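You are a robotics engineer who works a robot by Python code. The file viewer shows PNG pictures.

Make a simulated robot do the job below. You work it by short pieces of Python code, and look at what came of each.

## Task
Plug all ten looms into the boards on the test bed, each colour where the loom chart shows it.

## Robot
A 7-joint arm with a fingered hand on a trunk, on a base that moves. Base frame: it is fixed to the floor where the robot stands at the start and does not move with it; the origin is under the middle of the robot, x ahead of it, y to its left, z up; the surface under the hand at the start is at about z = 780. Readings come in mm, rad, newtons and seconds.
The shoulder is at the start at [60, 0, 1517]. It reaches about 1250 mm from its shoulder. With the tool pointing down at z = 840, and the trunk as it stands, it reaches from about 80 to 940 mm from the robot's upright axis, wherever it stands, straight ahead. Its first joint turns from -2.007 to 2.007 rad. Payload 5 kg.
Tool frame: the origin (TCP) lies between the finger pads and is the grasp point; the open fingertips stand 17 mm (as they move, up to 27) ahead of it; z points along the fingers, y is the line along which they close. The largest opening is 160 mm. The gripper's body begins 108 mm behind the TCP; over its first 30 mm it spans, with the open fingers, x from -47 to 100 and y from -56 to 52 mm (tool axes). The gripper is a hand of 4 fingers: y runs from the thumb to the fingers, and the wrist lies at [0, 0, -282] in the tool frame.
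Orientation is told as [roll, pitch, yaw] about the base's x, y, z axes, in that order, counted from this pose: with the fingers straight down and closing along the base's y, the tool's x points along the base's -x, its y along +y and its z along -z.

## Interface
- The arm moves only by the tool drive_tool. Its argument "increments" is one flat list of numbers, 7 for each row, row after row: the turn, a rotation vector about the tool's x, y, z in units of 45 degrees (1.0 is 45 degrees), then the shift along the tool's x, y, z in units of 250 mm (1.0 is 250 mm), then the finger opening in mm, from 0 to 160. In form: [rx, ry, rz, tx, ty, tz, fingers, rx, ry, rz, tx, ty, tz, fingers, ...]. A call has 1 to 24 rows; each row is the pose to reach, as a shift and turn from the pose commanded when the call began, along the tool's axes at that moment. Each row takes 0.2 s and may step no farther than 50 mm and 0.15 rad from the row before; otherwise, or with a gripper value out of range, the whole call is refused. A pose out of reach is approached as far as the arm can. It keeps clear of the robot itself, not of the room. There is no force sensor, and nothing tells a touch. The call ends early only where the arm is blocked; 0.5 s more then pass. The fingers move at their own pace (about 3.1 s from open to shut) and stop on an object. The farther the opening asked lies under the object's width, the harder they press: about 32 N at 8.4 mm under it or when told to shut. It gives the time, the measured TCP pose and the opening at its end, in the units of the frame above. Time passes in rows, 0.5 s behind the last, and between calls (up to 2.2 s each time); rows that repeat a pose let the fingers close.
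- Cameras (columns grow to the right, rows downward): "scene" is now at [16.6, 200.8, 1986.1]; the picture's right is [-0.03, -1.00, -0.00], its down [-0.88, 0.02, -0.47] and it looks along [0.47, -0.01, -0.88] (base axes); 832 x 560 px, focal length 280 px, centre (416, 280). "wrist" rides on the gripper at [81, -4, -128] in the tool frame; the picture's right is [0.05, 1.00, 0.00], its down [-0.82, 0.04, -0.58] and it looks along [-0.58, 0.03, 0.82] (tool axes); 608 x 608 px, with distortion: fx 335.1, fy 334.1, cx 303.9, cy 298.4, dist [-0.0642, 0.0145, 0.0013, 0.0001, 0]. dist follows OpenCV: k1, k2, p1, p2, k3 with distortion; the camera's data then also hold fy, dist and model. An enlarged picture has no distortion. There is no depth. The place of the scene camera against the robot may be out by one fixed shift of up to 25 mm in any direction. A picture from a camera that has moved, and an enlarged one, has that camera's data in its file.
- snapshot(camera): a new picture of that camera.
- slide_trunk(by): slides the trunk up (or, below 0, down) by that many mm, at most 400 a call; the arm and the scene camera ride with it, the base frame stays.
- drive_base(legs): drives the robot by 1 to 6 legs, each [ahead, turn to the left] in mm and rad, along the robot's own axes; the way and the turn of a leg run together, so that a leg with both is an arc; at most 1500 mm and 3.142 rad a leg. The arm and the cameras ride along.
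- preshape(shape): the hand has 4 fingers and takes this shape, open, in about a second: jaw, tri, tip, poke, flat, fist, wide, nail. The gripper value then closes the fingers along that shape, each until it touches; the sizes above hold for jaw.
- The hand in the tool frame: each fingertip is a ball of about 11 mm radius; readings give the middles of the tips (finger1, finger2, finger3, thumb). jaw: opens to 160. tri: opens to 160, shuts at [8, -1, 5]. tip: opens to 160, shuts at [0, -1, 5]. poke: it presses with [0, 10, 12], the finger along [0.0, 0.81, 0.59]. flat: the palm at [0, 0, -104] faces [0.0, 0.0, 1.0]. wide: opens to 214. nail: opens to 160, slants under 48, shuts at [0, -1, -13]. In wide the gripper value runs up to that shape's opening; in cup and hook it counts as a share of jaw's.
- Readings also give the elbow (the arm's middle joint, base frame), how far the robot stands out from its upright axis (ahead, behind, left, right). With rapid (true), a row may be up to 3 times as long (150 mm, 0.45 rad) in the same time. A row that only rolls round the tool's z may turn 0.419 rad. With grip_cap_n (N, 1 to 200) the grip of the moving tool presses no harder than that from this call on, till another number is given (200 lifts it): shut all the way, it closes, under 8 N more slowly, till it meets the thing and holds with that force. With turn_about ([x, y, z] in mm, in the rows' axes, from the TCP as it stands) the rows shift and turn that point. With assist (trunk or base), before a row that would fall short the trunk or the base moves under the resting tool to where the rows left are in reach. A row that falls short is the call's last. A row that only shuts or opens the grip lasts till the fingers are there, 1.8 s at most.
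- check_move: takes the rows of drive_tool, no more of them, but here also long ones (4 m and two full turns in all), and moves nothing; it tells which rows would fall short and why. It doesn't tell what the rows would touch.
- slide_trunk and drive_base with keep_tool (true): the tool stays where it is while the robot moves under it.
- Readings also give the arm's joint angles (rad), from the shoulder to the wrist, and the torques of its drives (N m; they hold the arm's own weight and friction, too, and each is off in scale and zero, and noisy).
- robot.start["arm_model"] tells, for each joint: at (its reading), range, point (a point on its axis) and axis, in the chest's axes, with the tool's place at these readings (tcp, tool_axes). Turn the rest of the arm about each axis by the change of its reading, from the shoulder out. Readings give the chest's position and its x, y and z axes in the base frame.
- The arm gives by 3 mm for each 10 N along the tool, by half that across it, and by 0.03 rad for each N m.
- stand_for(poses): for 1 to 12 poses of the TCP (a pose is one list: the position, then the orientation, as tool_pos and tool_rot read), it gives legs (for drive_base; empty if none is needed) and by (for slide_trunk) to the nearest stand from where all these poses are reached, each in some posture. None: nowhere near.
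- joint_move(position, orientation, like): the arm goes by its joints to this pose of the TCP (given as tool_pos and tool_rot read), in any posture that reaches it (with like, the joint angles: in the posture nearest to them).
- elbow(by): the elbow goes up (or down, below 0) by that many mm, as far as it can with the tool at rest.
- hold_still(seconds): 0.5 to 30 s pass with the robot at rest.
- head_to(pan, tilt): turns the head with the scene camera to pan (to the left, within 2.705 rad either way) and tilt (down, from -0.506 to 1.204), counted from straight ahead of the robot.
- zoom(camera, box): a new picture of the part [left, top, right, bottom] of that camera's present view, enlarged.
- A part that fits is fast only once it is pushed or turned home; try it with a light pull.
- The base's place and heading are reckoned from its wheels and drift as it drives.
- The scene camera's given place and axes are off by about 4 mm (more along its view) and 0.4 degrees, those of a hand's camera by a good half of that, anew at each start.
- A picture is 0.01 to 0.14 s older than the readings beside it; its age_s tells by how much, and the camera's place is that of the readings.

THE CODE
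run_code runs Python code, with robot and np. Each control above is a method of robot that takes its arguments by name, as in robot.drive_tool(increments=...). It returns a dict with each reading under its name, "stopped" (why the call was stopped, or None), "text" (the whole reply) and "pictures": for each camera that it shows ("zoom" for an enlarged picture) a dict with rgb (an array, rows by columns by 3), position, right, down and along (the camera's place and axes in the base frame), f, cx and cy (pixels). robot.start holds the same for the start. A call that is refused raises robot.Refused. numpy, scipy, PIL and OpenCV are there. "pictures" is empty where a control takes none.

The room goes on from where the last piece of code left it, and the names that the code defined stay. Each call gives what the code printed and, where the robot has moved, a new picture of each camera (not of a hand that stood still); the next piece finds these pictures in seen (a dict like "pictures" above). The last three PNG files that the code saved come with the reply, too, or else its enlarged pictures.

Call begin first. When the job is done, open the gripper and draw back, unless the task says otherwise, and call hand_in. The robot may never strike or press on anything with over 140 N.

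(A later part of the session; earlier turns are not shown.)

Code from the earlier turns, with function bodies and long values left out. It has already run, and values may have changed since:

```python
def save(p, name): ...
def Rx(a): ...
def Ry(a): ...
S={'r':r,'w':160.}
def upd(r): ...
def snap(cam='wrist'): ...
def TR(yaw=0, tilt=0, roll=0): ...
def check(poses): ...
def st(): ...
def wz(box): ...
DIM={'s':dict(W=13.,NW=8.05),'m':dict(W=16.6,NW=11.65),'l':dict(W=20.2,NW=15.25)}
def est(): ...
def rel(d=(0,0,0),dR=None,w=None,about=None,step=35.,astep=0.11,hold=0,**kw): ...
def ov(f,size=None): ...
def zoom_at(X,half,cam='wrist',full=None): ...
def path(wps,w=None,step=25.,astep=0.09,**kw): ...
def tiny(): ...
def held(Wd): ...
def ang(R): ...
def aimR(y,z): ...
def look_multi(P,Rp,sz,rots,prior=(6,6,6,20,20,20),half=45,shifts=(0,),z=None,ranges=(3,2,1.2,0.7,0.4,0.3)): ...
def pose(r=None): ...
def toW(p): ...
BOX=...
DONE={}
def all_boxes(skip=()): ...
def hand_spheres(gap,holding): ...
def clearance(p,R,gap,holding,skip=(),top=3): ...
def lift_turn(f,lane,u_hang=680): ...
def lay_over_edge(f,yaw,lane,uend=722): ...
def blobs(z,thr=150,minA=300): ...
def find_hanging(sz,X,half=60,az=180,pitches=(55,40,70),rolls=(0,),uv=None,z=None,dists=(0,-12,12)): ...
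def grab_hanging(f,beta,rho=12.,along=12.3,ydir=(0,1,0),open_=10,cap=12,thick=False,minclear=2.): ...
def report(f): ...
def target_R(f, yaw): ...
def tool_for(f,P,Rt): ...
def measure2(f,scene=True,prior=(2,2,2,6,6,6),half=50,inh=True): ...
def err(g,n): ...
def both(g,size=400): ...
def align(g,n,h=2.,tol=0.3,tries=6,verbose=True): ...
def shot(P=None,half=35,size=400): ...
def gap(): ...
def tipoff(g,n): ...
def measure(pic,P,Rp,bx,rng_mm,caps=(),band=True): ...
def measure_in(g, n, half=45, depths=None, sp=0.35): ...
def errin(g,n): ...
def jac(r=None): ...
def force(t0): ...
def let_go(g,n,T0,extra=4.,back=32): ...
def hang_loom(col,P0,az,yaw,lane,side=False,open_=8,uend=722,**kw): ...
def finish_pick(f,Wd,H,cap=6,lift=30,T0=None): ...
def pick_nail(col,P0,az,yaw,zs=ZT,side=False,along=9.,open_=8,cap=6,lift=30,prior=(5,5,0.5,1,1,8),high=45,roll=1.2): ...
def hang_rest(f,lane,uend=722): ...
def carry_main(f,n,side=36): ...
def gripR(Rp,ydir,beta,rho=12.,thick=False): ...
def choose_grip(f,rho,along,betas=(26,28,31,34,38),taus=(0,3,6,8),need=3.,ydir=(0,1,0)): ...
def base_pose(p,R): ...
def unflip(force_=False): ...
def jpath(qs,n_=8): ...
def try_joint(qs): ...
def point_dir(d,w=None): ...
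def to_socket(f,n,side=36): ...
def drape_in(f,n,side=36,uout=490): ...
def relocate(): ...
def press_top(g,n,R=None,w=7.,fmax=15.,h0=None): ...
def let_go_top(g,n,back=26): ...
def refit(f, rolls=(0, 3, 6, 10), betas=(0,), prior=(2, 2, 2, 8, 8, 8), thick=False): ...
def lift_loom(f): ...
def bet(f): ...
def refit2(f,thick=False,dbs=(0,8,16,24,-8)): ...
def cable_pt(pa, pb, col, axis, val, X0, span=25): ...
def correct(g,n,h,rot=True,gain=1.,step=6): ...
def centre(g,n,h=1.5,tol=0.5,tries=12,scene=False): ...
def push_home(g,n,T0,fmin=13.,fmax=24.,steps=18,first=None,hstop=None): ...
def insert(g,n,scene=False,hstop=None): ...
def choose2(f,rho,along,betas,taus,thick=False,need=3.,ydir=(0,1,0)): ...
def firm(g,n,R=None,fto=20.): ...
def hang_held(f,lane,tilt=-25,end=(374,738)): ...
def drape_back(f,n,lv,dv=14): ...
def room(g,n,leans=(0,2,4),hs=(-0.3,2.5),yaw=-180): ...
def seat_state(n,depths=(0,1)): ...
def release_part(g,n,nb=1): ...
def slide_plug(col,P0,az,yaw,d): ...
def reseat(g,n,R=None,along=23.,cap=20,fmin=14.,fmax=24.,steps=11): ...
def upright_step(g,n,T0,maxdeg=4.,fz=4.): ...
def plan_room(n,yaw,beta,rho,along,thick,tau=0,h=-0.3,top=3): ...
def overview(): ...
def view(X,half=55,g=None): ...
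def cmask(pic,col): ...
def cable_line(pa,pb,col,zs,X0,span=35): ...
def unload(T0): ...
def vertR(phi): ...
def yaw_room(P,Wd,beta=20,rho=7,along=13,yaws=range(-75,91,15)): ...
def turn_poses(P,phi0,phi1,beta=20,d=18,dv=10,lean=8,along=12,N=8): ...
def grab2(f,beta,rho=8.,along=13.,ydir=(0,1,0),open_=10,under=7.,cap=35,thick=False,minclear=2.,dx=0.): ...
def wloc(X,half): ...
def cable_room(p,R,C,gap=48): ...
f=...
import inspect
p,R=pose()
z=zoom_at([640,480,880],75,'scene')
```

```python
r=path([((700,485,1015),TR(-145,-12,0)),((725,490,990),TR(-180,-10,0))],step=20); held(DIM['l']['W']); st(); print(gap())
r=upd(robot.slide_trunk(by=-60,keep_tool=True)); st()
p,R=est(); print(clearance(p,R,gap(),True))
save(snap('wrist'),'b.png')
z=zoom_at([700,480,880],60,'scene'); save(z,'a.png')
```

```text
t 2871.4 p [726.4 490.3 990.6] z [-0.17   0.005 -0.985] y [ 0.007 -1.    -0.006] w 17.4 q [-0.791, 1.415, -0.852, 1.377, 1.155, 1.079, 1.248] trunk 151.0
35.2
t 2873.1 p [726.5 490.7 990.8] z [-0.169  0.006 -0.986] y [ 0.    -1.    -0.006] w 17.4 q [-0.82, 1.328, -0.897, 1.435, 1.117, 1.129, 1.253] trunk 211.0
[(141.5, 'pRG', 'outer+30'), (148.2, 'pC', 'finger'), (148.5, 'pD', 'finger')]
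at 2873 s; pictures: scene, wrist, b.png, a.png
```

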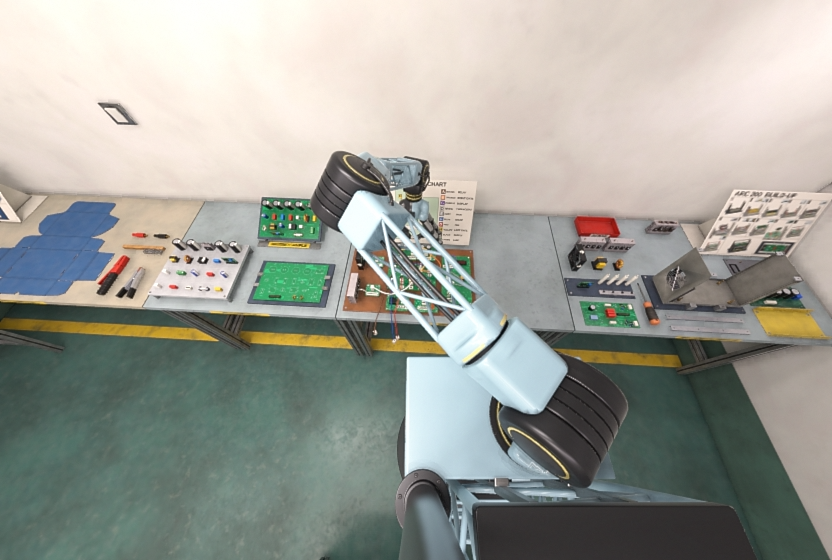

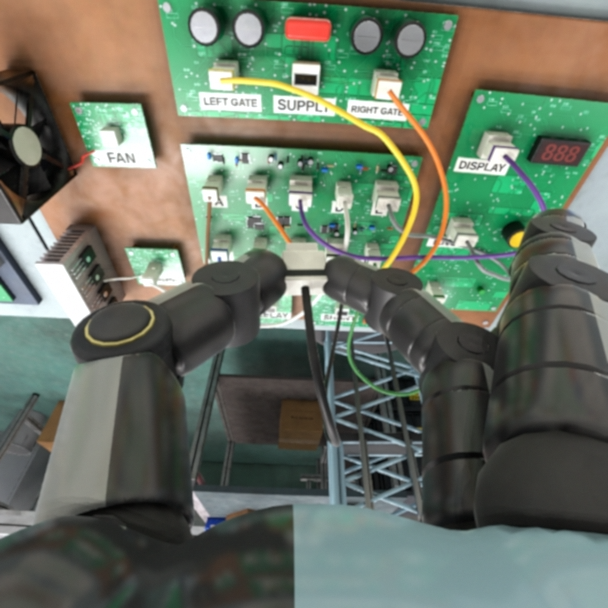

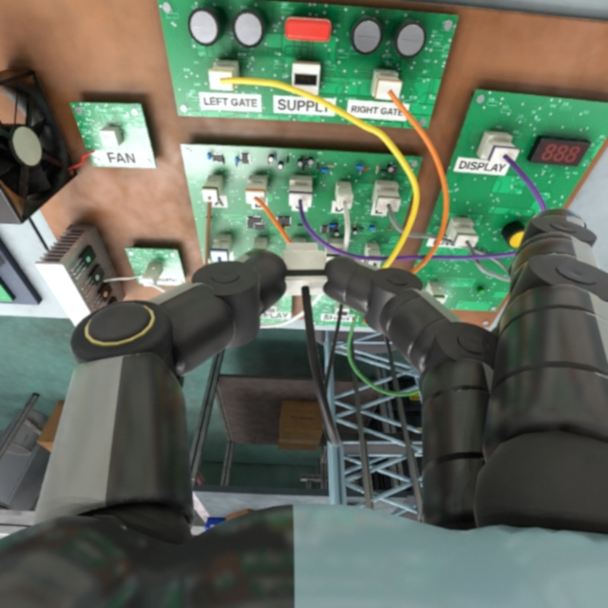

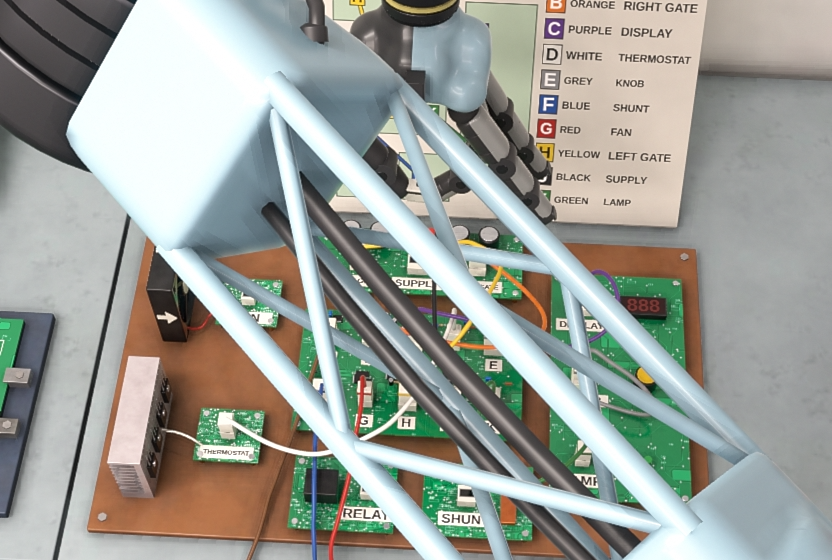

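```python
Rt,Rp=target_R(f,-180); print(Rt.round(3))
print({k:v for k,v in BOX.items() if 'cap' in k or 'gate' in k.lower() or 'red' in k.lower()})
for u,z,dt in [(790,900,8),(795,870,8),(795,850,8),(795,840,8),(790,835,6),(785,832,4),(778,830,2),(773,828,0),(773,813.5,0)]:
    for lean in (0,2):
        R_=Rx(-lean)@Ry(-dt)@Rt; P=np.array([u,494,z]); p_=P-R_@f['Pt']
        print(u,z,dt,lean,R_[:,2].round(2),clearance(p_,R_,gap(),True,skip=('sSUP','pSUP'),top=3))
print(np.array(S['r']['fingertips']).round(1))
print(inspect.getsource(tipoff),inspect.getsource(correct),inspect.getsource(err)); tiny()
```

```text
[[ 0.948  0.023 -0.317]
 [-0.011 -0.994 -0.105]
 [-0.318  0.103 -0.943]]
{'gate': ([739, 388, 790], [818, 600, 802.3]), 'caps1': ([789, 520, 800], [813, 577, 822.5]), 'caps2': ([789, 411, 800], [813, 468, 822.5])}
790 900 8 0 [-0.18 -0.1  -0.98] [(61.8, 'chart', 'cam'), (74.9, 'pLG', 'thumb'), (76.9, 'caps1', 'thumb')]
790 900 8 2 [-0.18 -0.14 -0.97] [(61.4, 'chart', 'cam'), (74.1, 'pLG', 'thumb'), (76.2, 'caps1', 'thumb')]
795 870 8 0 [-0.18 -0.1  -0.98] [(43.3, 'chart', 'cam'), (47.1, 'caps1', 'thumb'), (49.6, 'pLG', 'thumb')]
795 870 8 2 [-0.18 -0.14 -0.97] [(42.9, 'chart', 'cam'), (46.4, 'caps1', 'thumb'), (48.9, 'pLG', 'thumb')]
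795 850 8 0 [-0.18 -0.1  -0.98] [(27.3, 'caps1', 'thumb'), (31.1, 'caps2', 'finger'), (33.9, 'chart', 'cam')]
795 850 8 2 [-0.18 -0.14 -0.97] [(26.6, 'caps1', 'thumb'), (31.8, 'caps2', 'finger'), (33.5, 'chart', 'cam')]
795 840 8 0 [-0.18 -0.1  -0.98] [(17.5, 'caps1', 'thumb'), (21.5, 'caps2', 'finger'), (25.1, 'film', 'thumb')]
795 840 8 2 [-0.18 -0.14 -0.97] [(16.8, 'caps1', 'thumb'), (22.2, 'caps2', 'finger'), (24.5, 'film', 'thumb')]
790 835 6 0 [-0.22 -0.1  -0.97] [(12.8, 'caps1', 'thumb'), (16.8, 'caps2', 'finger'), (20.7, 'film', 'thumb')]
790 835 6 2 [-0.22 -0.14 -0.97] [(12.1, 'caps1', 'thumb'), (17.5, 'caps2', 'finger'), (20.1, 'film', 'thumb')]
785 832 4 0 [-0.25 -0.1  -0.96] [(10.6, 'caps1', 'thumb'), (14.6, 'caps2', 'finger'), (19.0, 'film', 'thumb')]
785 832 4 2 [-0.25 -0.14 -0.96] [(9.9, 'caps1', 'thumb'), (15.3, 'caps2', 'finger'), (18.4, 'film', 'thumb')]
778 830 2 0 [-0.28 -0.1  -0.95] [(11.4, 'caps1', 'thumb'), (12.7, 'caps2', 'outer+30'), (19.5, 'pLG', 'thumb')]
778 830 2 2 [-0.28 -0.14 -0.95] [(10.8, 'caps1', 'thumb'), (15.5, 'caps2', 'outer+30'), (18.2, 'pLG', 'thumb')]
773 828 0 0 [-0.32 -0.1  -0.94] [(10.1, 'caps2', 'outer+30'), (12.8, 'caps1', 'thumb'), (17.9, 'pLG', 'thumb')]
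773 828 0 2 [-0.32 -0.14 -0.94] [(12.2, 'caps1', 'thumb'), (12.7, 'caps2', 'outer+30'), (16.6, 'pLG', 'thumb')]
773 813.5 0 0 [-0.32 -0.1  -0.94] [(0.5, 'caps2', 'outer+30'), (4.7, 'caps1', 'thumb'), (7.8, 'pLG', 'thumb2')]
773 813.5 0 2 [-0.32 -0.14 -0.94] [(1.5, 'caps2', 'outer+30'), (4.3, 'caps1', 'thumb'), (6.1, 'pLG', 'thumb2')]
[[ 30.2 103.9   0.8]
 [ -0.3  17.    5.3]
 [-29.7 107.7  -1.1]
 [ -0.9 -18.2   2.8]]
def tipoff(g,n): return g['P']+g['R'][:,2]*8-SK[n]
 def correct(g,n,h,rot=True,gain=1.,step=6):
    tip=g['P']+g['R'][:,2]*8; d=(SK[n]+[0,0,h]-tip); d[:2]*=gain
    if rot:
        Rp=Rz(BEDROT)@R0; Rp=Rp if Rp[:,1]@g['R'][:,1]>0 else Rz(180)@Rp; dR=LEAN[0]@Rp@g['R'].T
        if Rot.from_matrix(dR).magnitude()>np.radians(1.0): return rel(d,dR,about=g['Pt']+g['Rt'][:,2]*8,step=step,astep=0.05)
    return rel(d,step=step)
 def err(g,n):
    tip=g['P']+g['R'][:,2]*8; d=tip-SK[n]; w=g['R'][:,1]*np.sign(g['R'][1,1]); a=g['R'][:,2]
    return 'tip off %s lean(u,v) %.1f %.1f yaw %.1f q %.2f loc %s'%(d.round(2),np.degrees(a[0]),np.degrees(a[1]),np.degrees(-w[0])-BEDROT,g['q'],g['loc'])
at 2873 s; pictures: t.png
```

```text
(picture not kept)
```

```python
_hs0=hand_spheres
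OUTS=[0.,0.]
def hand_spheres(gap,holding):
    d=(gap-44)/2; C=[]
    F=[(0,20.8+d,5.8),(0,40+d,-10),(0,54.6+d*0.5,-50),(0,35,-110)]; T=[(0,-23.2-d,4),(0,-35.4-d,-16),(0,-58-d*0.5,-51),(0,-38,-108)]
    C+=[('finger',F[0],F[1],10,12),('finger2',F[1],F[2],12,13),('finger3',F[2],F[3],13,14),('thumb',T[0],T[1],11.5,13),('thumb2',T[1],T[2],13,16),('thumb3',T[2],T[3],16,16)]
    for x,s in zip((30,-30),OUTS):
        A=np.array([(x,94.5,4),(x,85,-22),(x,68,-60),(x,37,-107)]); B=np.array([(x,124,-14),(x,110,-35),(x,82,-67),(x,37,-107)])
        O=A+(B-A)*(s if holding else 1.)
        C+=[('outer%+d'%x,O[0],O[1],11.5,12),('outer%+d'%x,O[1],O[2],12,13),('outer%+d'%x,O[2],O[3],13,14)]
    for x in (-30,0,30):
        for z in (-122,-150): C.append(('palm',(x,-38,z),(x,38,z),18,18))
    C+=[('box',(-52,0,-125),(-52,0,-155),15,15),('cam',(86,-4,-128),(90,-4,-140),18,18),('cam',(40,-4,-150),(86,-4,-150),10,10),('wrist',(0,0,-190),(0,0,-282),42,62)]
    out=[];nm=[]
    for n,a,b,r0,r1 in C:
        a=np.array(a,float);b=np.array(b,float)
        for s in np.linspace(0,1,max(2,int(np.linalg.norm(b-a)/4))): out.append(np.r_[a+(b-a)*s,r0+(r1-r0)*s]); nm.append(n)
    return np.array(out),nm
def setouts():
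    ft=np.array(S['r']['fingertips']); OUTS[0]=float(np.clip((ft[0,1]-94.5)/29.5,0,1)); OUTS[1]=float(np.clip((ft[2,1]-94.5)/29.5,0,1)); return OUTS
print(setouts()); room(f,'SUP',leans=(0,2),hs=(-0.3,))
R1=Ry(-8)@Rt
print(check([(tool_for(f,[790,494,920],R1),R1),(tool_for(f,[795,494,845],R1),R1),(tool_for(f,[773,494,828],Rt),Rt),(tool_for(f,[773,494,810],Rt),Rt)]))
r=path([(tool_for(f,[785,494,930],R1),R1),(tool_for(f,[795,494,880],R1),R1)],step=15); held(DIM['l']['W']); st()
g=measure2(f,False); print(err(g,'SUP'),g['Pt'].round(1))
save(snap('wrist'),'b.png'); view([760,490,850],40,g)
```

```text
[0.31864406779661036, 0.4474576271186442]
0 -0.3 [(4.9, 'caps1', 'thumb'), (7.0, 'caps2', 'finger'), (7.4, 'pLG', 'thumb2')]
2 -0.3 [(4.4, 'caps1', 'thumb'), (5.7, 'pLG', 'thumb2'), (7.6, 'caps2', 'finger')]
every row is in reach
fingertips at the last pose, as now bent (base frame): [[860.0, 248.0, 826.0], [843.0, 339.0, 822.0], [804.0, 254.0, 847.0], [849.0, 374.0, 820.0]]
t 2875.4 p [793.8 494.8 895.2] z [-0.185 -0.105 -0.977] y [ 0.01  -0.994  0.105] w 17.4 q [-0.696, 1.576, -0.916, 1.009, 1.049, 1.199, 1.487] trunk 211.0
tip off [23.66 -0.17 58.09] lean(u,v) 8.6 -0.7 yaw -0.1 q 0.99 loc (155, np.float64(0.12)) [ 4.4 -1.2 15.5]
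at 2875 s; pictures: scene, wrist, b.png, a.png
```

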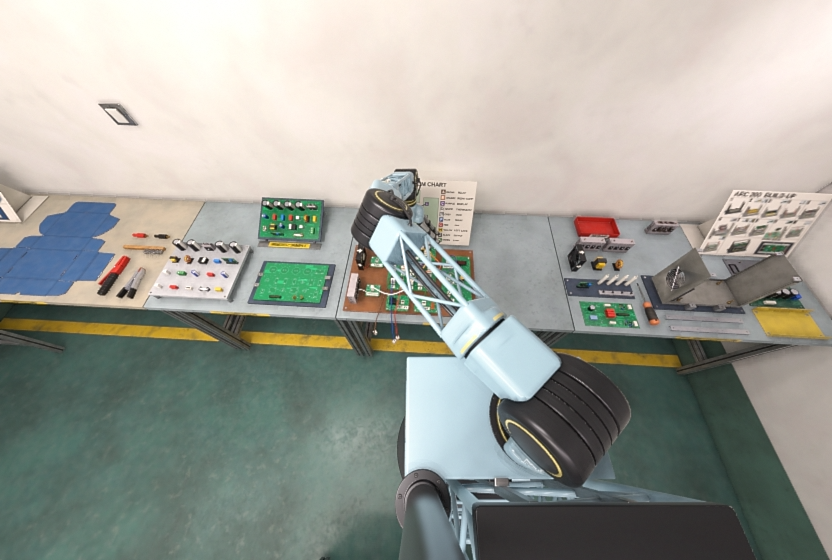

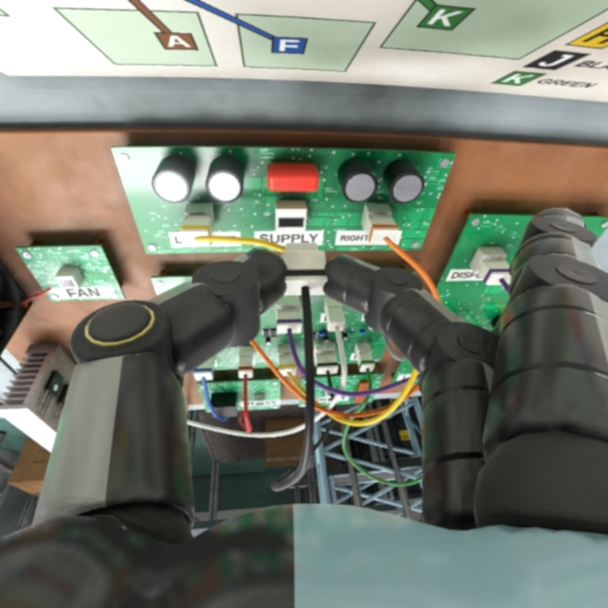

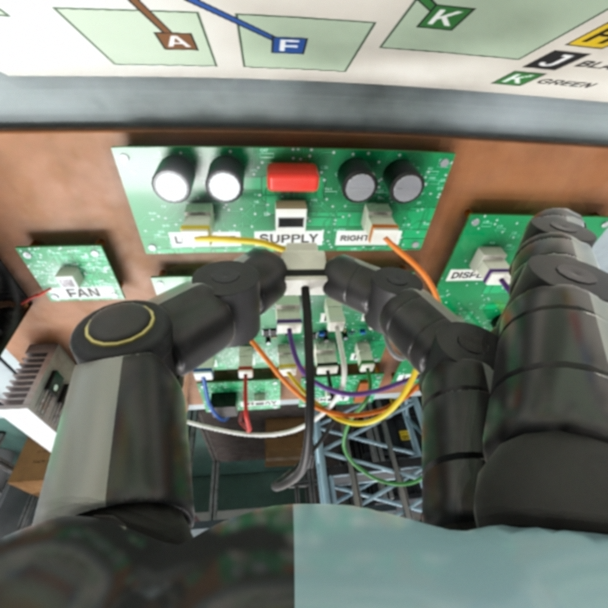

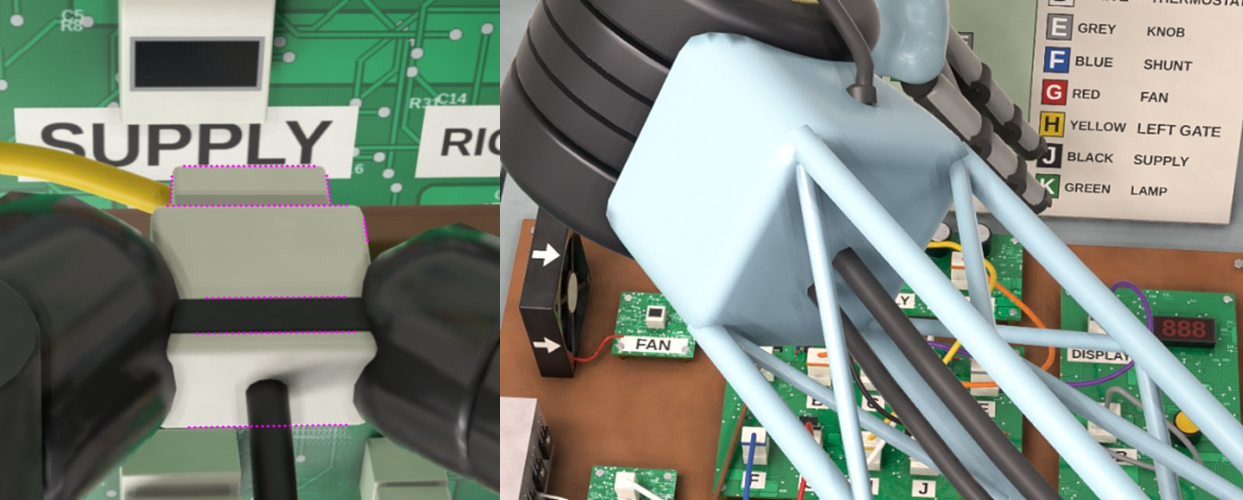

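```python
print(BOX['film']); f=g
Rt,Rp=target_R(f,-180)
p,R=pose(); off=g['tp']-p; print(off.round(1))
def TP(P,R_): return tool_for(f,P,R_)-off
R1=Ry(-8)@Rt; R2=Ry(-5)@Rt
for P,R_ in [([792,494,845],R1),([790,494,831],R2),([782,494,829],Ry(-2)@Rt)]: print(clearance(tool_for(f,P,R_),R_,gap(),True,skip=('sSUP','pSUP')))
T0=S['r']['joint torques']
r=path([(TP([792,494,845],R1),R1),(TP([790,494,832],R2),R2)],step=8); held(DIM['l']['W']); print(force(T0).round(1))
save(wz([154,120,454,420]),'b.png')
R3=Ry(-2)@Rt
r=path([(TP([781,494,830],R3),R3)],step=4); held(DIM['l']['W']); print(force(T0).round(1))
g=measure2(f,False); print(err(g,'SUP'),g['Pt'].round(1))
save(wz([154,120,454,420]),'c.png'); view([760,490,850],40,g)
```

```text
([794, 478, 800], [812, 511, 814])
[-0.2 -0.3  0.4]
[(22.3, 'caps1', 'thumb'), (25.7, 'caps2', 'finger'), (30.2, 'film', 'thumb')]
[(9.0, 'caps1', 'thumb'), (12.6, 'caps2', 'finger'), (16.7, 'film', 'thumb')]
[(8.9, 'caps1', 'thumb'), (12.3, 'caps2', 'finger'), (16.0, 'chart', 'cam')]
[ 1.  -0.5 -0.5]
[ 1.2 -0.8 -0.7]
tip off [ 9.56 -0.27  6.49] lean(u,v) 1.9 -0.5 yaw 0.5 q 0.97 loc (51, np.float64(0.06)) [ 4.5 -1.2 15.3]
at 2879 s; pictures: scene, wrist, b.png, c.png, a.png
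```

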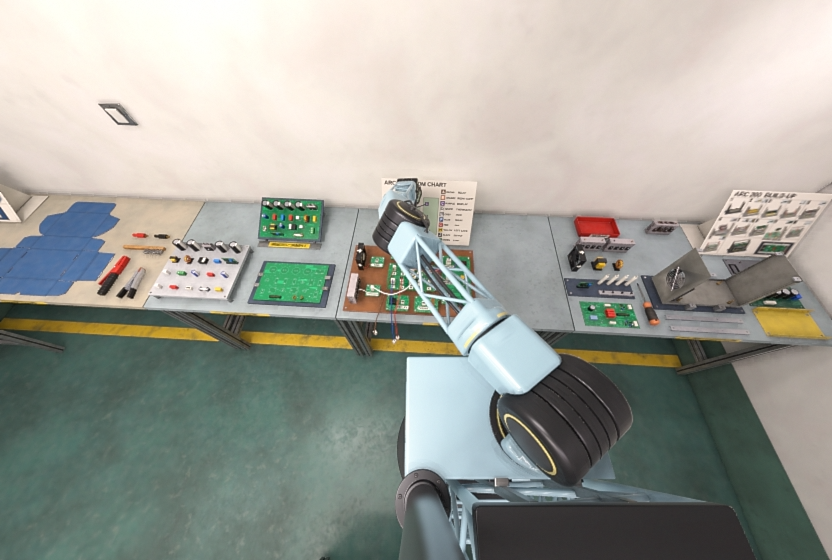

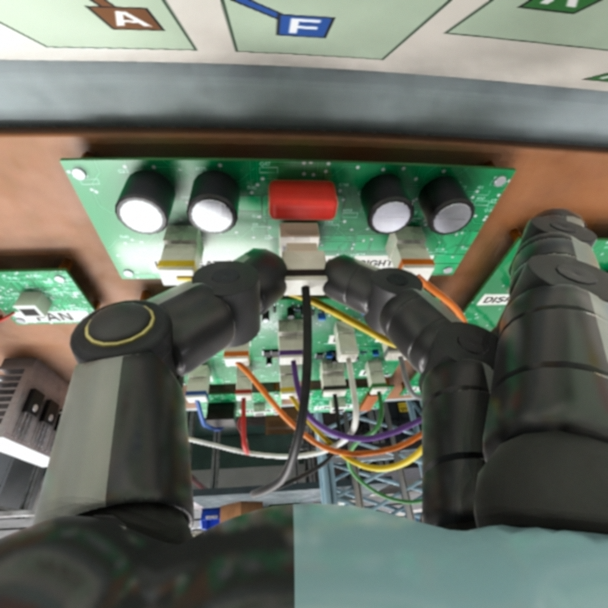

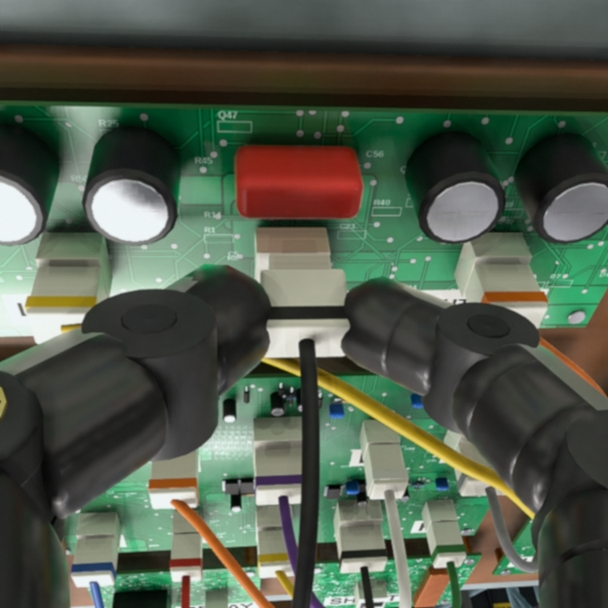

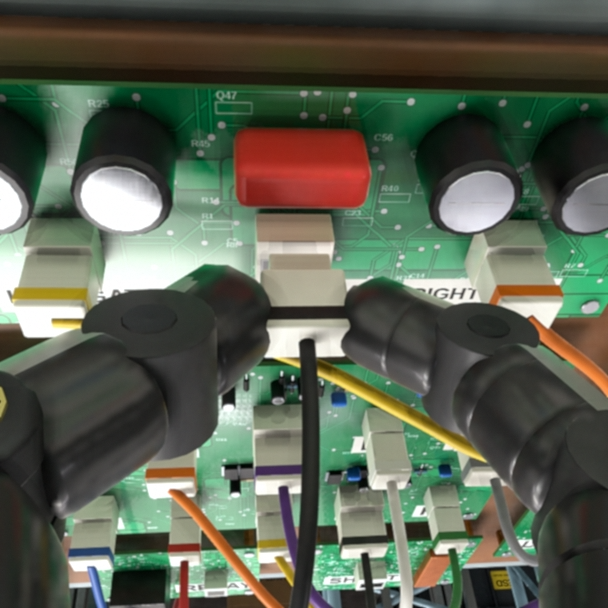

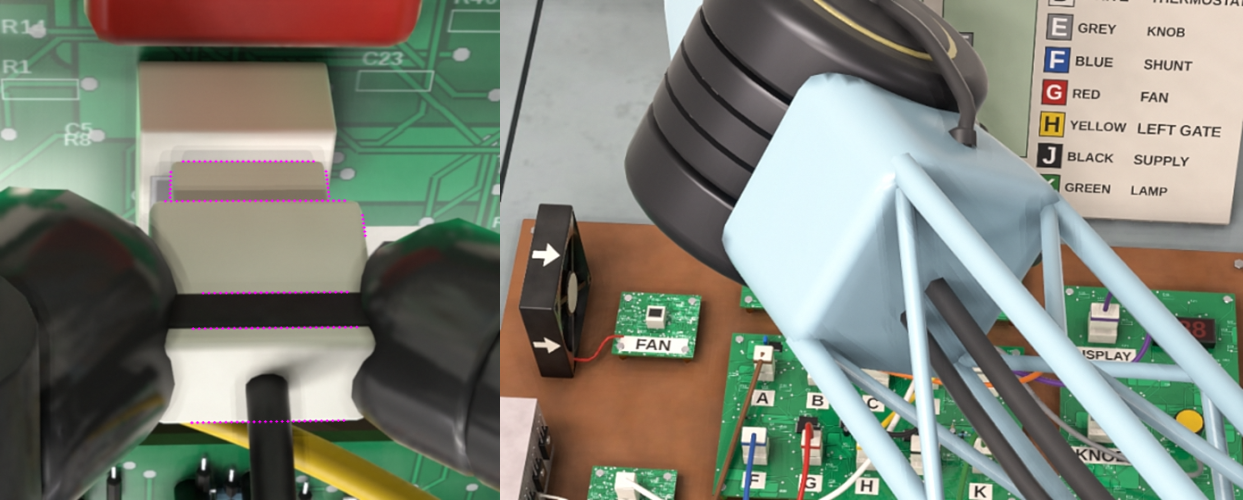

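```python
correct(g,'SUP',6,step=3); g=measure2(g,False); print(err(g,'SUP'),force(T0).round(1))
g=centre(g,'SUP'); print(clearance(g['tp'],g['tR'],gap(),True,skip=('sSUP','pSUP'),top=5), force(T0).round(1))
save(wz([154,120,454,420]),'c.png'); save(ov(g,500),'a.png')
```

```text
tip off [ 0.78 -0.8   5.48] lean(u,v) 0.3 -0.7 yaw 0.7 q 0.94 loc (84, np.float64(0.12)) [ 1.7 -1.1 -1.1]
   tip off [-0.11 -0.12  2.04] lean(u,v) -0.1 2.5 yaw -2.9 q 0.95 loc (77, np.float64(0.13))
[(10.7, 'caps1', 'thumb'), (13.2, 'caps2', 'finger'), (14.1, 'pRG', 'finger'), (15.5, 'chart', 'cam'), (16.1, 'pLG', 'thumb')] [ 2.2 -1.   0.5]
at 2881 s; pictures: scene, wrist, c.png, a.png
```

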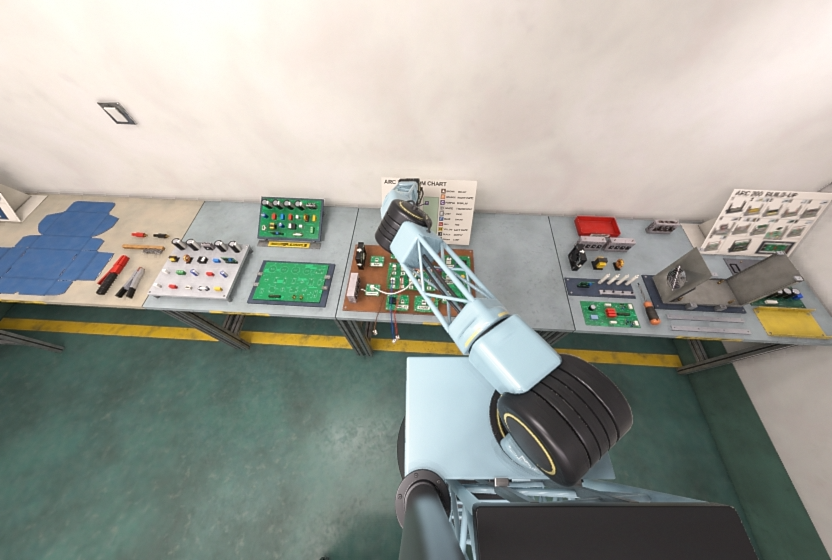

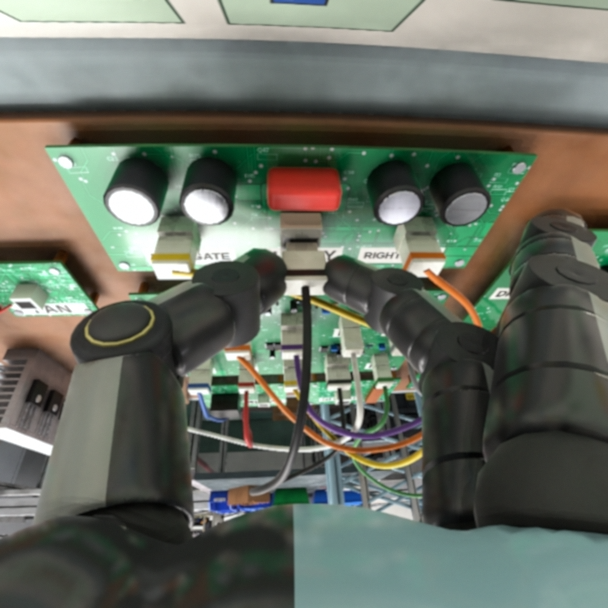

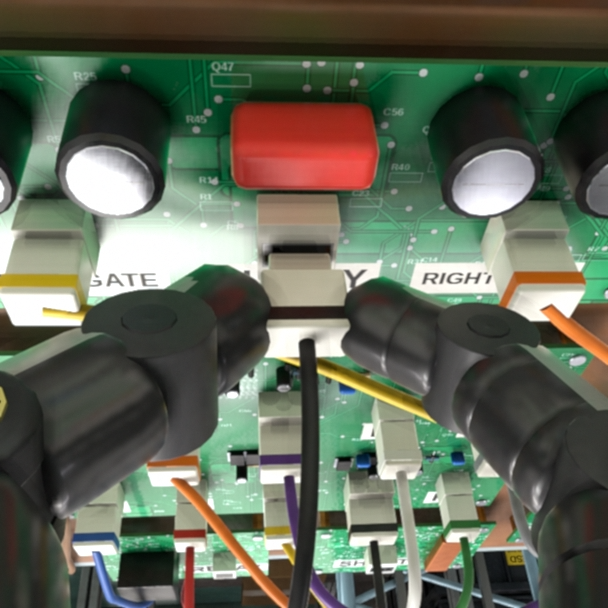

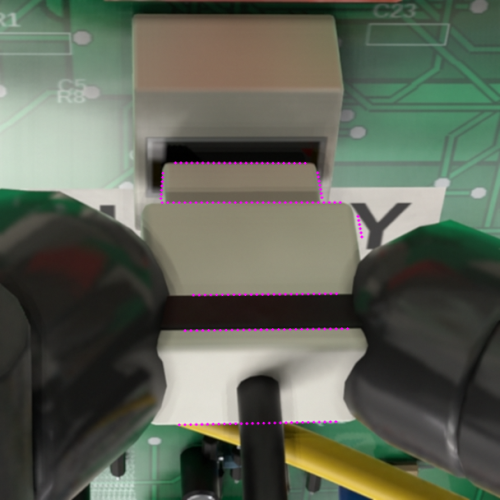

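```python
print(g['Rt'].round(3),g['Pt'].round(2)); print(f['Rt'].round(3),f['Pt'].round(2)); print(g['tR'].round(3))
for k in range(2):
    g2=measure2(f,False,prior=(2,2,2,2,2,2)); print(err(g2,'SUP'),g2['Pt'].round(2))
save(ov(g2,600),'a.png')
```

```text
[[ 0.945 -0.01   0.328]
 [ 0.051  0.992 -0.115]
 [-0.324  0.126  0.938]] [ 4.45 -1.05 15.48]
[[ 0.944  0.009  0.329]
 [ 0.021  0.996 -0.09 ]
 [-0.329  0.092  0.94 ]] [ 4.4  -1.24 15.52]
[[ 0.943  0.004 -0.332]
 [-0.02  -0.997 -0.069]
 [-0.331  0.072 -0.941]]
tip off [-0.08 -0.16  2.1 ] lean(u,v) -0.2 0.7 yaw -0.9 q 0.97 loc (76, np.float64(0.13)) [ 4.46 -1.26 15.39]
tip off [-0.08 -0.16  2.1 ] lean(u,v) -0.2 0.8 yaw -0.9 q 0.97 loc (75, np.float64(0.13)) [ 4.46 -1.26 15.38]
at 2881 s; pictures: a.png
```

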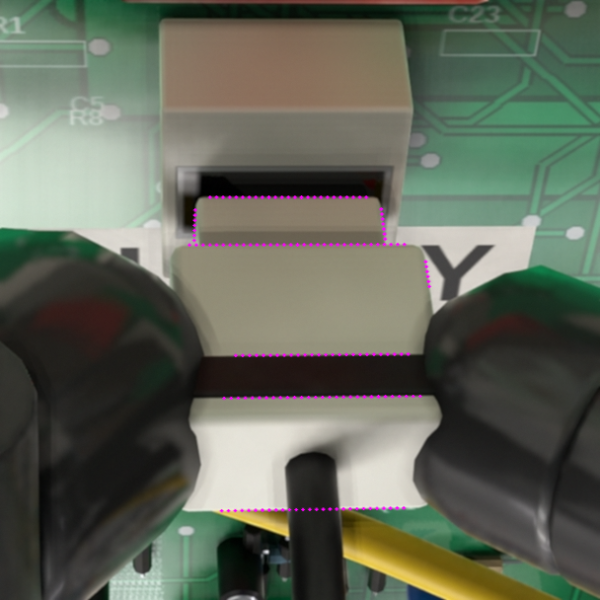

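```python
g=g2; g,ok=insert(g,'SUP'); print(ok)
save(wz([154,120,454,420]),'c.png'); save(ov(g,500),'a.png')
```

```text
tip off [-0.08 -0.16  2.1 ] lean(u,v) -0.2 0.8 yaw -0.9 q 0.97 loc (75, np.float64(0.13))
   h 7.59 lean 1.7 0.8 q 1.00 Pt [ 4.7 -1.2 15.5] gap 35.2 F [0.7 0.2 0.2] (9.6, 'caps1', 'thumb')
   h 6.44 lean 1.1 0.6 q 0.99 Pt [ 4.6 -1.1 15.4] gap 35.2 F [0.6 0.1 1.7] (8.6, 'caps1', 'thumb')
   h 5.50 lean 0.4 0.5 q 1.00 Pt [ 4.4 -1.  15.2] gap 35.2 F [-0.  -0.4  4.6] (7.7, 'caps1', 'thumb')
   h 4.32 lean -0.6 0.4 q 0.99 Pt [ 4.1 -0.8 15.2] gap 36.5 F [-0.1 -0.8  7.8] (6.4, 'caps1', 'thumb')
   h 3.75 lean -2.1 -0.0 q 1.00 Pt [ 3.7 -0.7 15.2] gap 36.5 F [-1.  -1.7  9.7] (5.5, 'caps1', 'thumb')
   h 0.18 lean -1.4 0.7 q 1.00 Pt [ 3.9 -0.8 15.2] gap 36.5 F [-1.  -0.4  6.4] (4.4, 'caps1', 'thumb')
   h 0.01 lean -0.5 -0.1 q 1.00 Pt [ 4.1 -0.7 14.9] gap 35.8 F [ 0.   0.3 10.7] (4.6, 'caps1', 'thumb')
   h -0.21 lean -0.9 -0.6 q 1.00 Pt [ 3.8 -0.7 14.8] gap 35.8 F [-0.6  1.2 14.3] (4.2, 'caps1', 'thumb')
True
at 2885 s; pictures: scene, wrist, c.png, a.png
```

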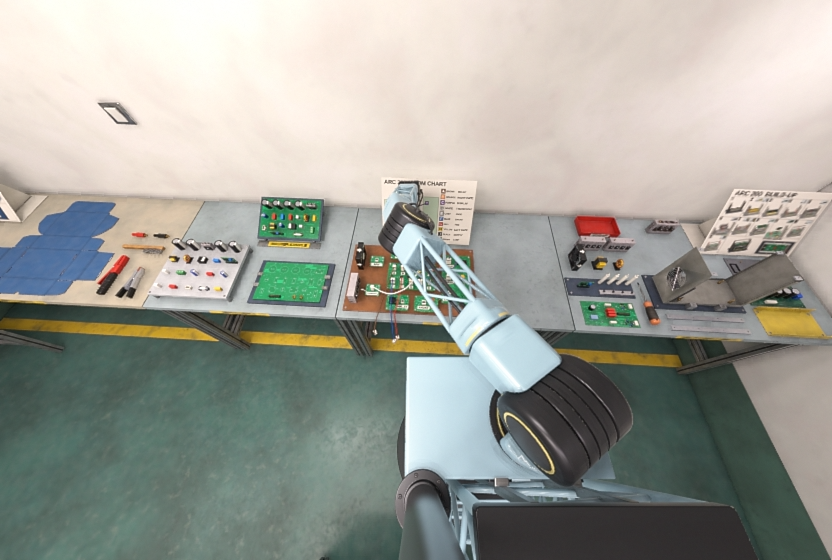

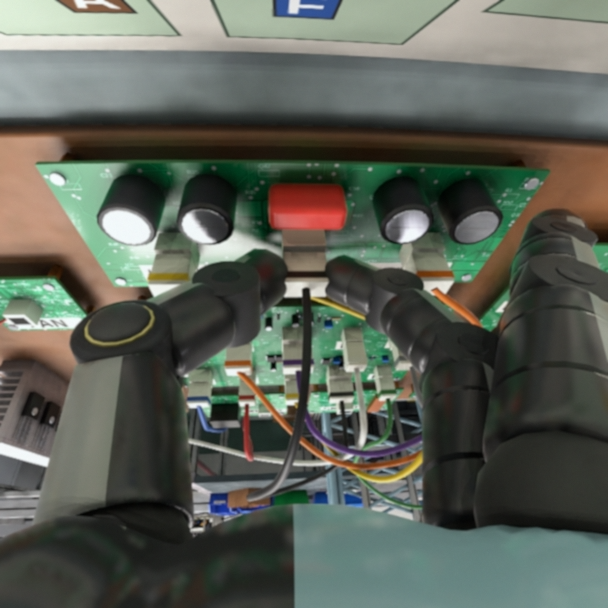

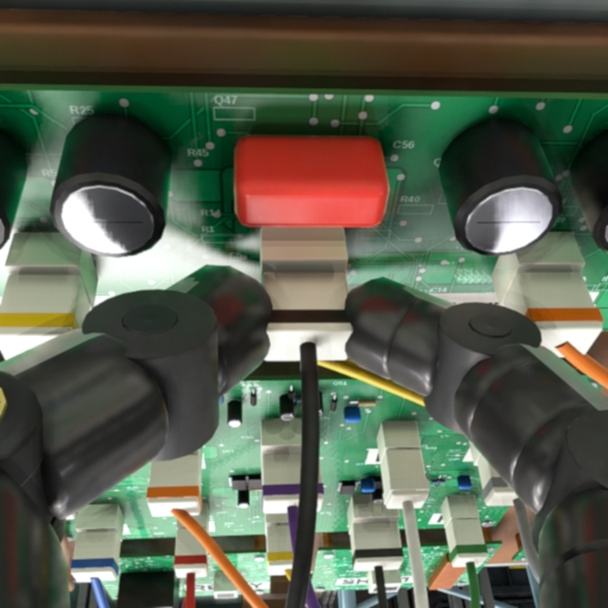

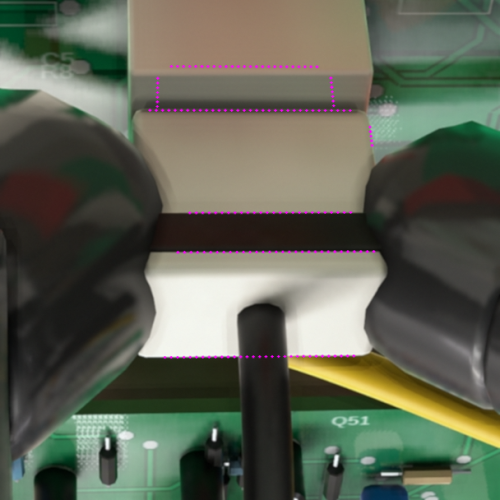

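```python
print(DIM['l'],g.get('Wd'))
for gp in (36,42,44,46,48):
    print(gp,clearance(g['tp'],g['tR'],gp,False,skip=('sSUP','pSUP'),top=5))
for dz in (2,4,8,14):
    print(dz,clearance(g['tp']+[0,0,dz],g['tR'],46,False,skip=('sSUP','pSUP'),top=3))
print(force(g['T0']).round(1)); tiny()
```

```text
{'W': 20.2, 'NW': 15.25} 20.2
36 [(4.2, 'caps1', 'thumb'), (6.4, 'caps2', 'finger'), (7.3, 'pRG', 'finger'), (7.4, 'pLG', 'thumb2'), (9.3, 'chart', 'cam')]
42 [(3.9, 'caps1', 'thumb'), (4.8, 'pRG', 'finger'), (5.2, 'pLG', 'thumb2'), (6.3, 'caps2', 'finger'), (9.3, 'chart', 'cam')]
44 [(3.9, 'caps1', 'thumb'), (4.0, 'pRG', 'finger'), (4.5, 'pLG', 'thumb2'), (6.3, 'caps2', 'finger'), (9.3, 'chart', 'cam')]
46 [(3.3, 'pRG', 'finger'), (3.8, 'caps1', 'thumb'), (3.8, 'pLG', 'thumb'), (6.4, 'caps2', 'finger'), (9.2, 'gate', 'thumb')]
48 [(2.6, 'pRG', 'finger'), (2.9, 'pLG', 'thumb'), (3.8, 'caps1', 'thumb'), (6.4, 'caps2', 'finger'), (9.1, 'gate', 'thumb')]
2 [(4.6, 'caps1', 'thumb'), (4.6, 'pRG', 'finger'), (5.0, 'pLG', 'thumb')]
4 [(5.5, 'caps1', 'thumb'), (6.0, 'pRG', 'finger'), (6.3, 'pLG', 'thumb')]
8 [(7.2, 'caps1', 'thumb'), (8.9, 'pLG', 'thumb'), (9.2, 'pRG', 'finger')]
14 [(10.6, 'caps1', 'thumb'), (13.0, 'pLG', 'thumb'), (13.9, 'caps2', 'finger')]
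[-0.6  1.2 14.3]
at 2885 s; pictures: t.png
```

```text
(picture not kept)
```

```python
T0=g['T0']; g=let_go(g,'SUP',T0,extra=2.5,back=16); print(force(T0).round(1))
save(wz([154,120,454,420]),'c.png')
```

```text
open gap 45.7 off-centre 0.2 h -0.40
   SUP final: h -0.21 lean -0.3 -0.9 q 0.95
[-0.7  0.1 -2.1]
at 2890 s; pictures: scene, wrist, c.png
```

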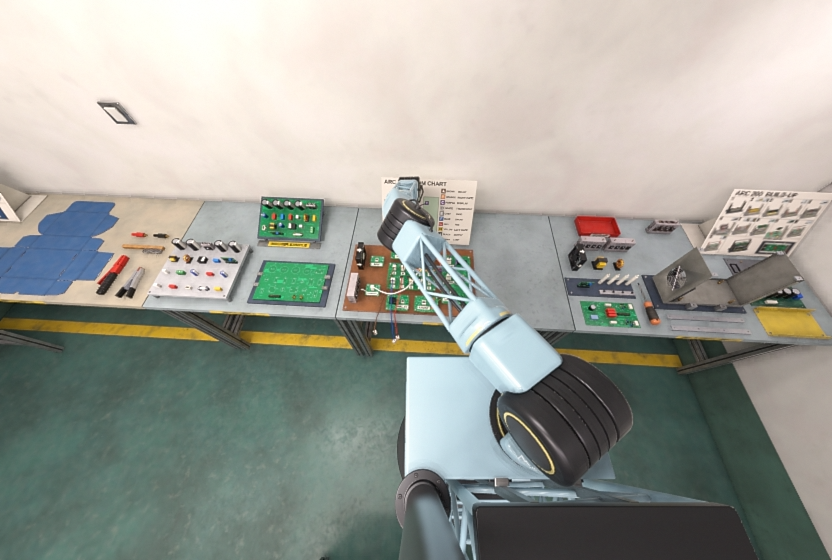

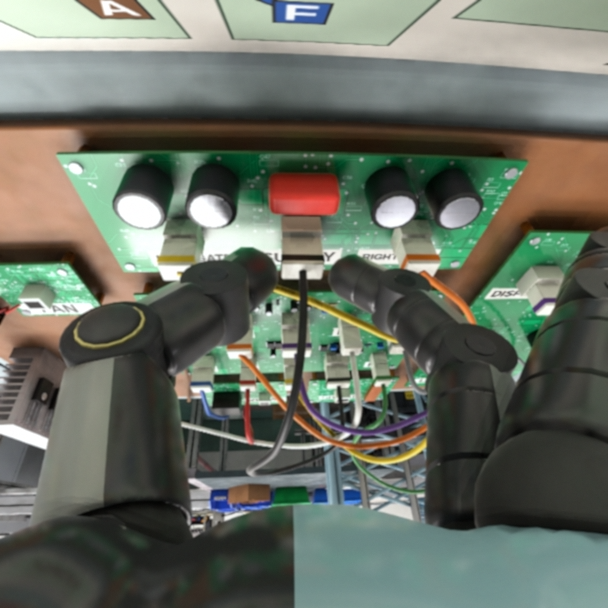

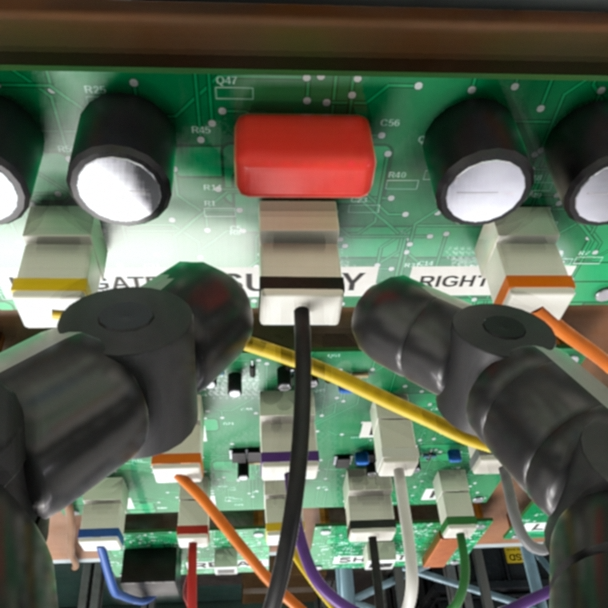

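```python
R=pose()[1]; rel(np.array([0.33,0,0.94])*30,step=8); print(force(T0).round(1))
p,R=est(); print(clearance(p,R,gap(),False))
for n in ('SUP','LG','RG'):
    s_=seat_state(n); DONE[n]=s_['h']
save(wz([104,90,504,490]),'c.png')
```

```text
[-0.7 -0.3 -2.5]
[(16.6, 'chart', 'cam'), (27.1, 'pSUP', 'thumb'), (32.5, 'caps1', 'thumb')]
   SUP h -0.08 lean 1.3 -0.3 q 0.95
   LG h -0.29 lean 1.0 0.1 q 0.85
   RG h -0.15 lean 1.2 0.6 q 0.93
at 2891 s; pictures: scene, wrist, c.png
```

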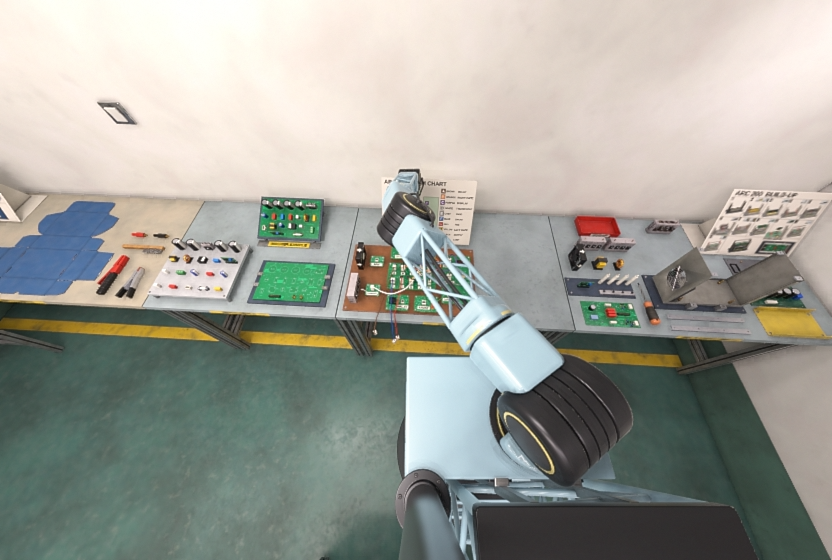

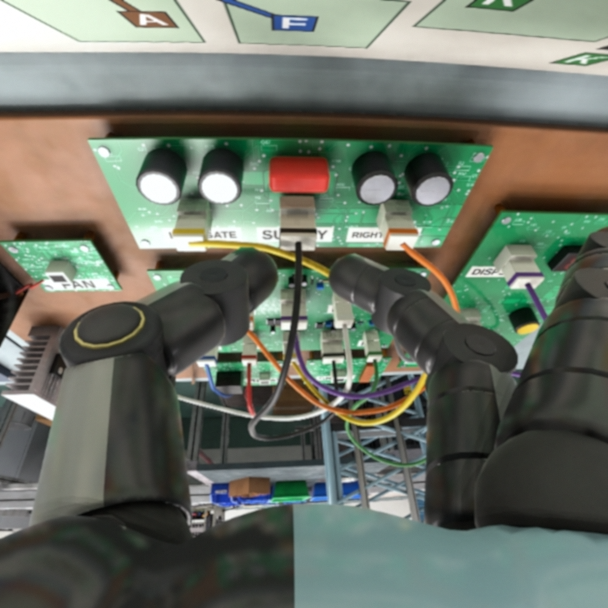

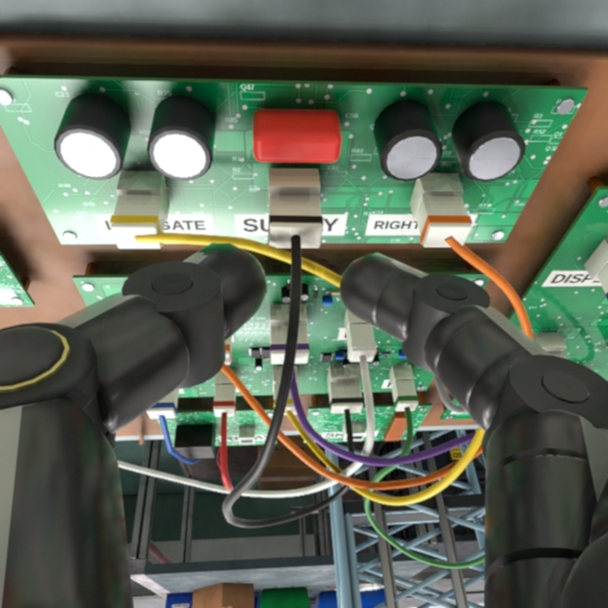

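```python
rel([5,0,50],step=12); print(force(T0).round(1)); save(snap('wrist'),'b.png')
rel([0,0,70],step=20); print(force(T0).round(1)); st()
r=upd(robot.slide_trunk(by=60,keep_tool=True)); st()
save(snap('wrist'),'c.png')
```

```text
[-1.2  0.4 -2.3]
[-1.6 -0.1 -3.6]
t 2894.1 p [795.4 493.7 991.9] z [-0.335 -0.068 -0.94 ] y [ 0.004 -0.997  0.071] w 23.4 q [-0.625, 1.464, -0.899, 0.937, 0.946, 1.454, 1.515] trunk 215.0
t 2895.8 p [794.8 495.2 990.1] z [-0.335 -0.068 -0.94 ] y [ 0.004 -0.997  0.071] w 23.4 q [-0.597, 1.553, -0.883, 0.862, 0.974, 1.417, 1.539] trunk 163.0
at 2896 s; pictures: scene, wrist, b.png, c.png
```

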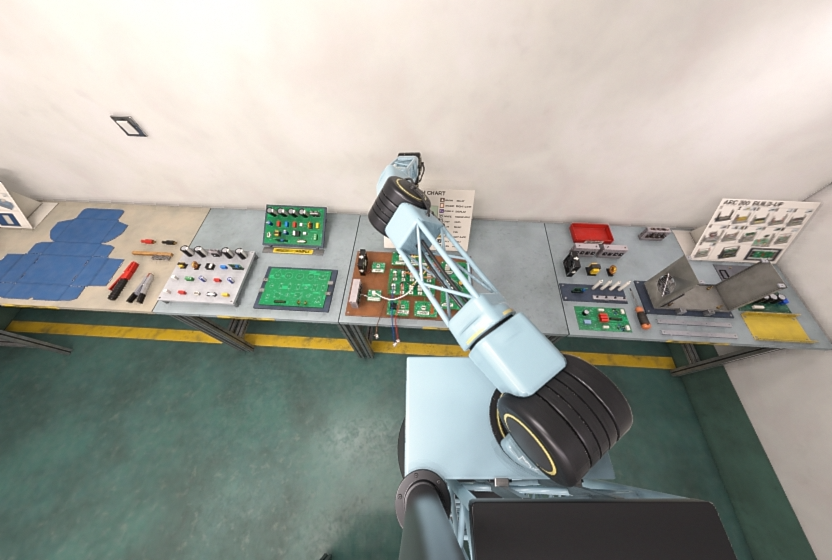

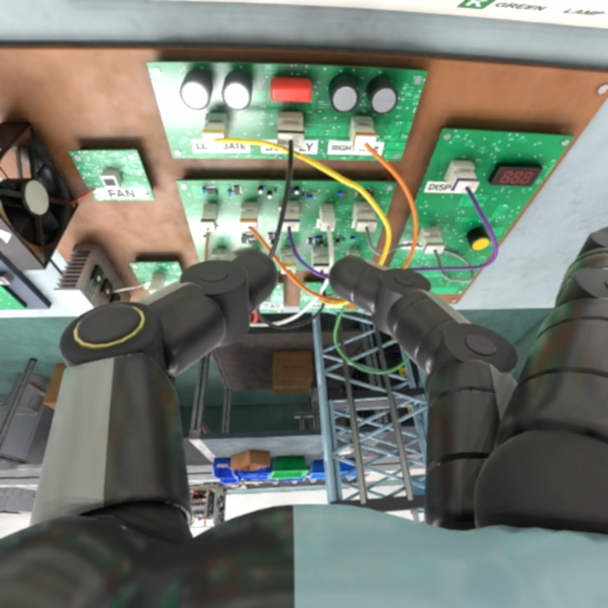

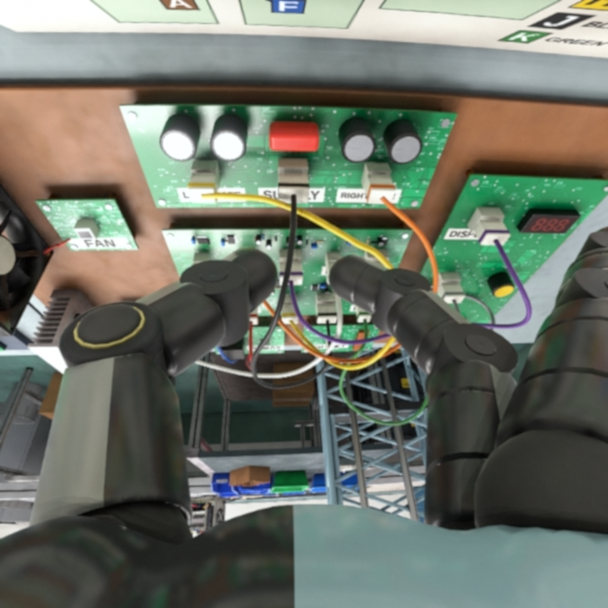

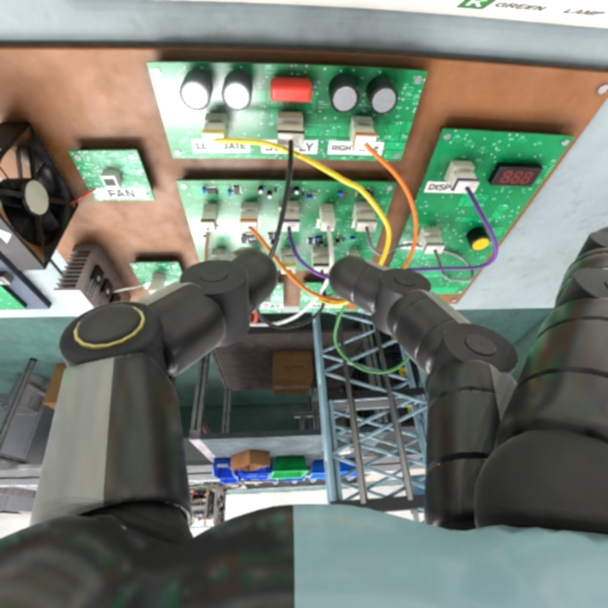

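```python
r=path([((760,490,1070),TR(-180,-12,0)),((640,360,1070),TR(-110,-12,0)),((480,120,1000),TR(-20,-10,0))],step=35,astep=0.12); st()
z=overview()
z2=zoom_at([470,570,740],45,'scene'); save(z2,'b.png')
```

```text
t 2902.4 p [481.  119.4 997.9] z [ 0.169 -0.058 -0.984] y [0.339 0.941 0.003] w 23.4 q [0.253, 0.927, -0.04, 2.389, -0.03, -0.351, -1.412] trunk 163.0
at 2902 s; pictures: scene, wrist, a.png, b.png
```

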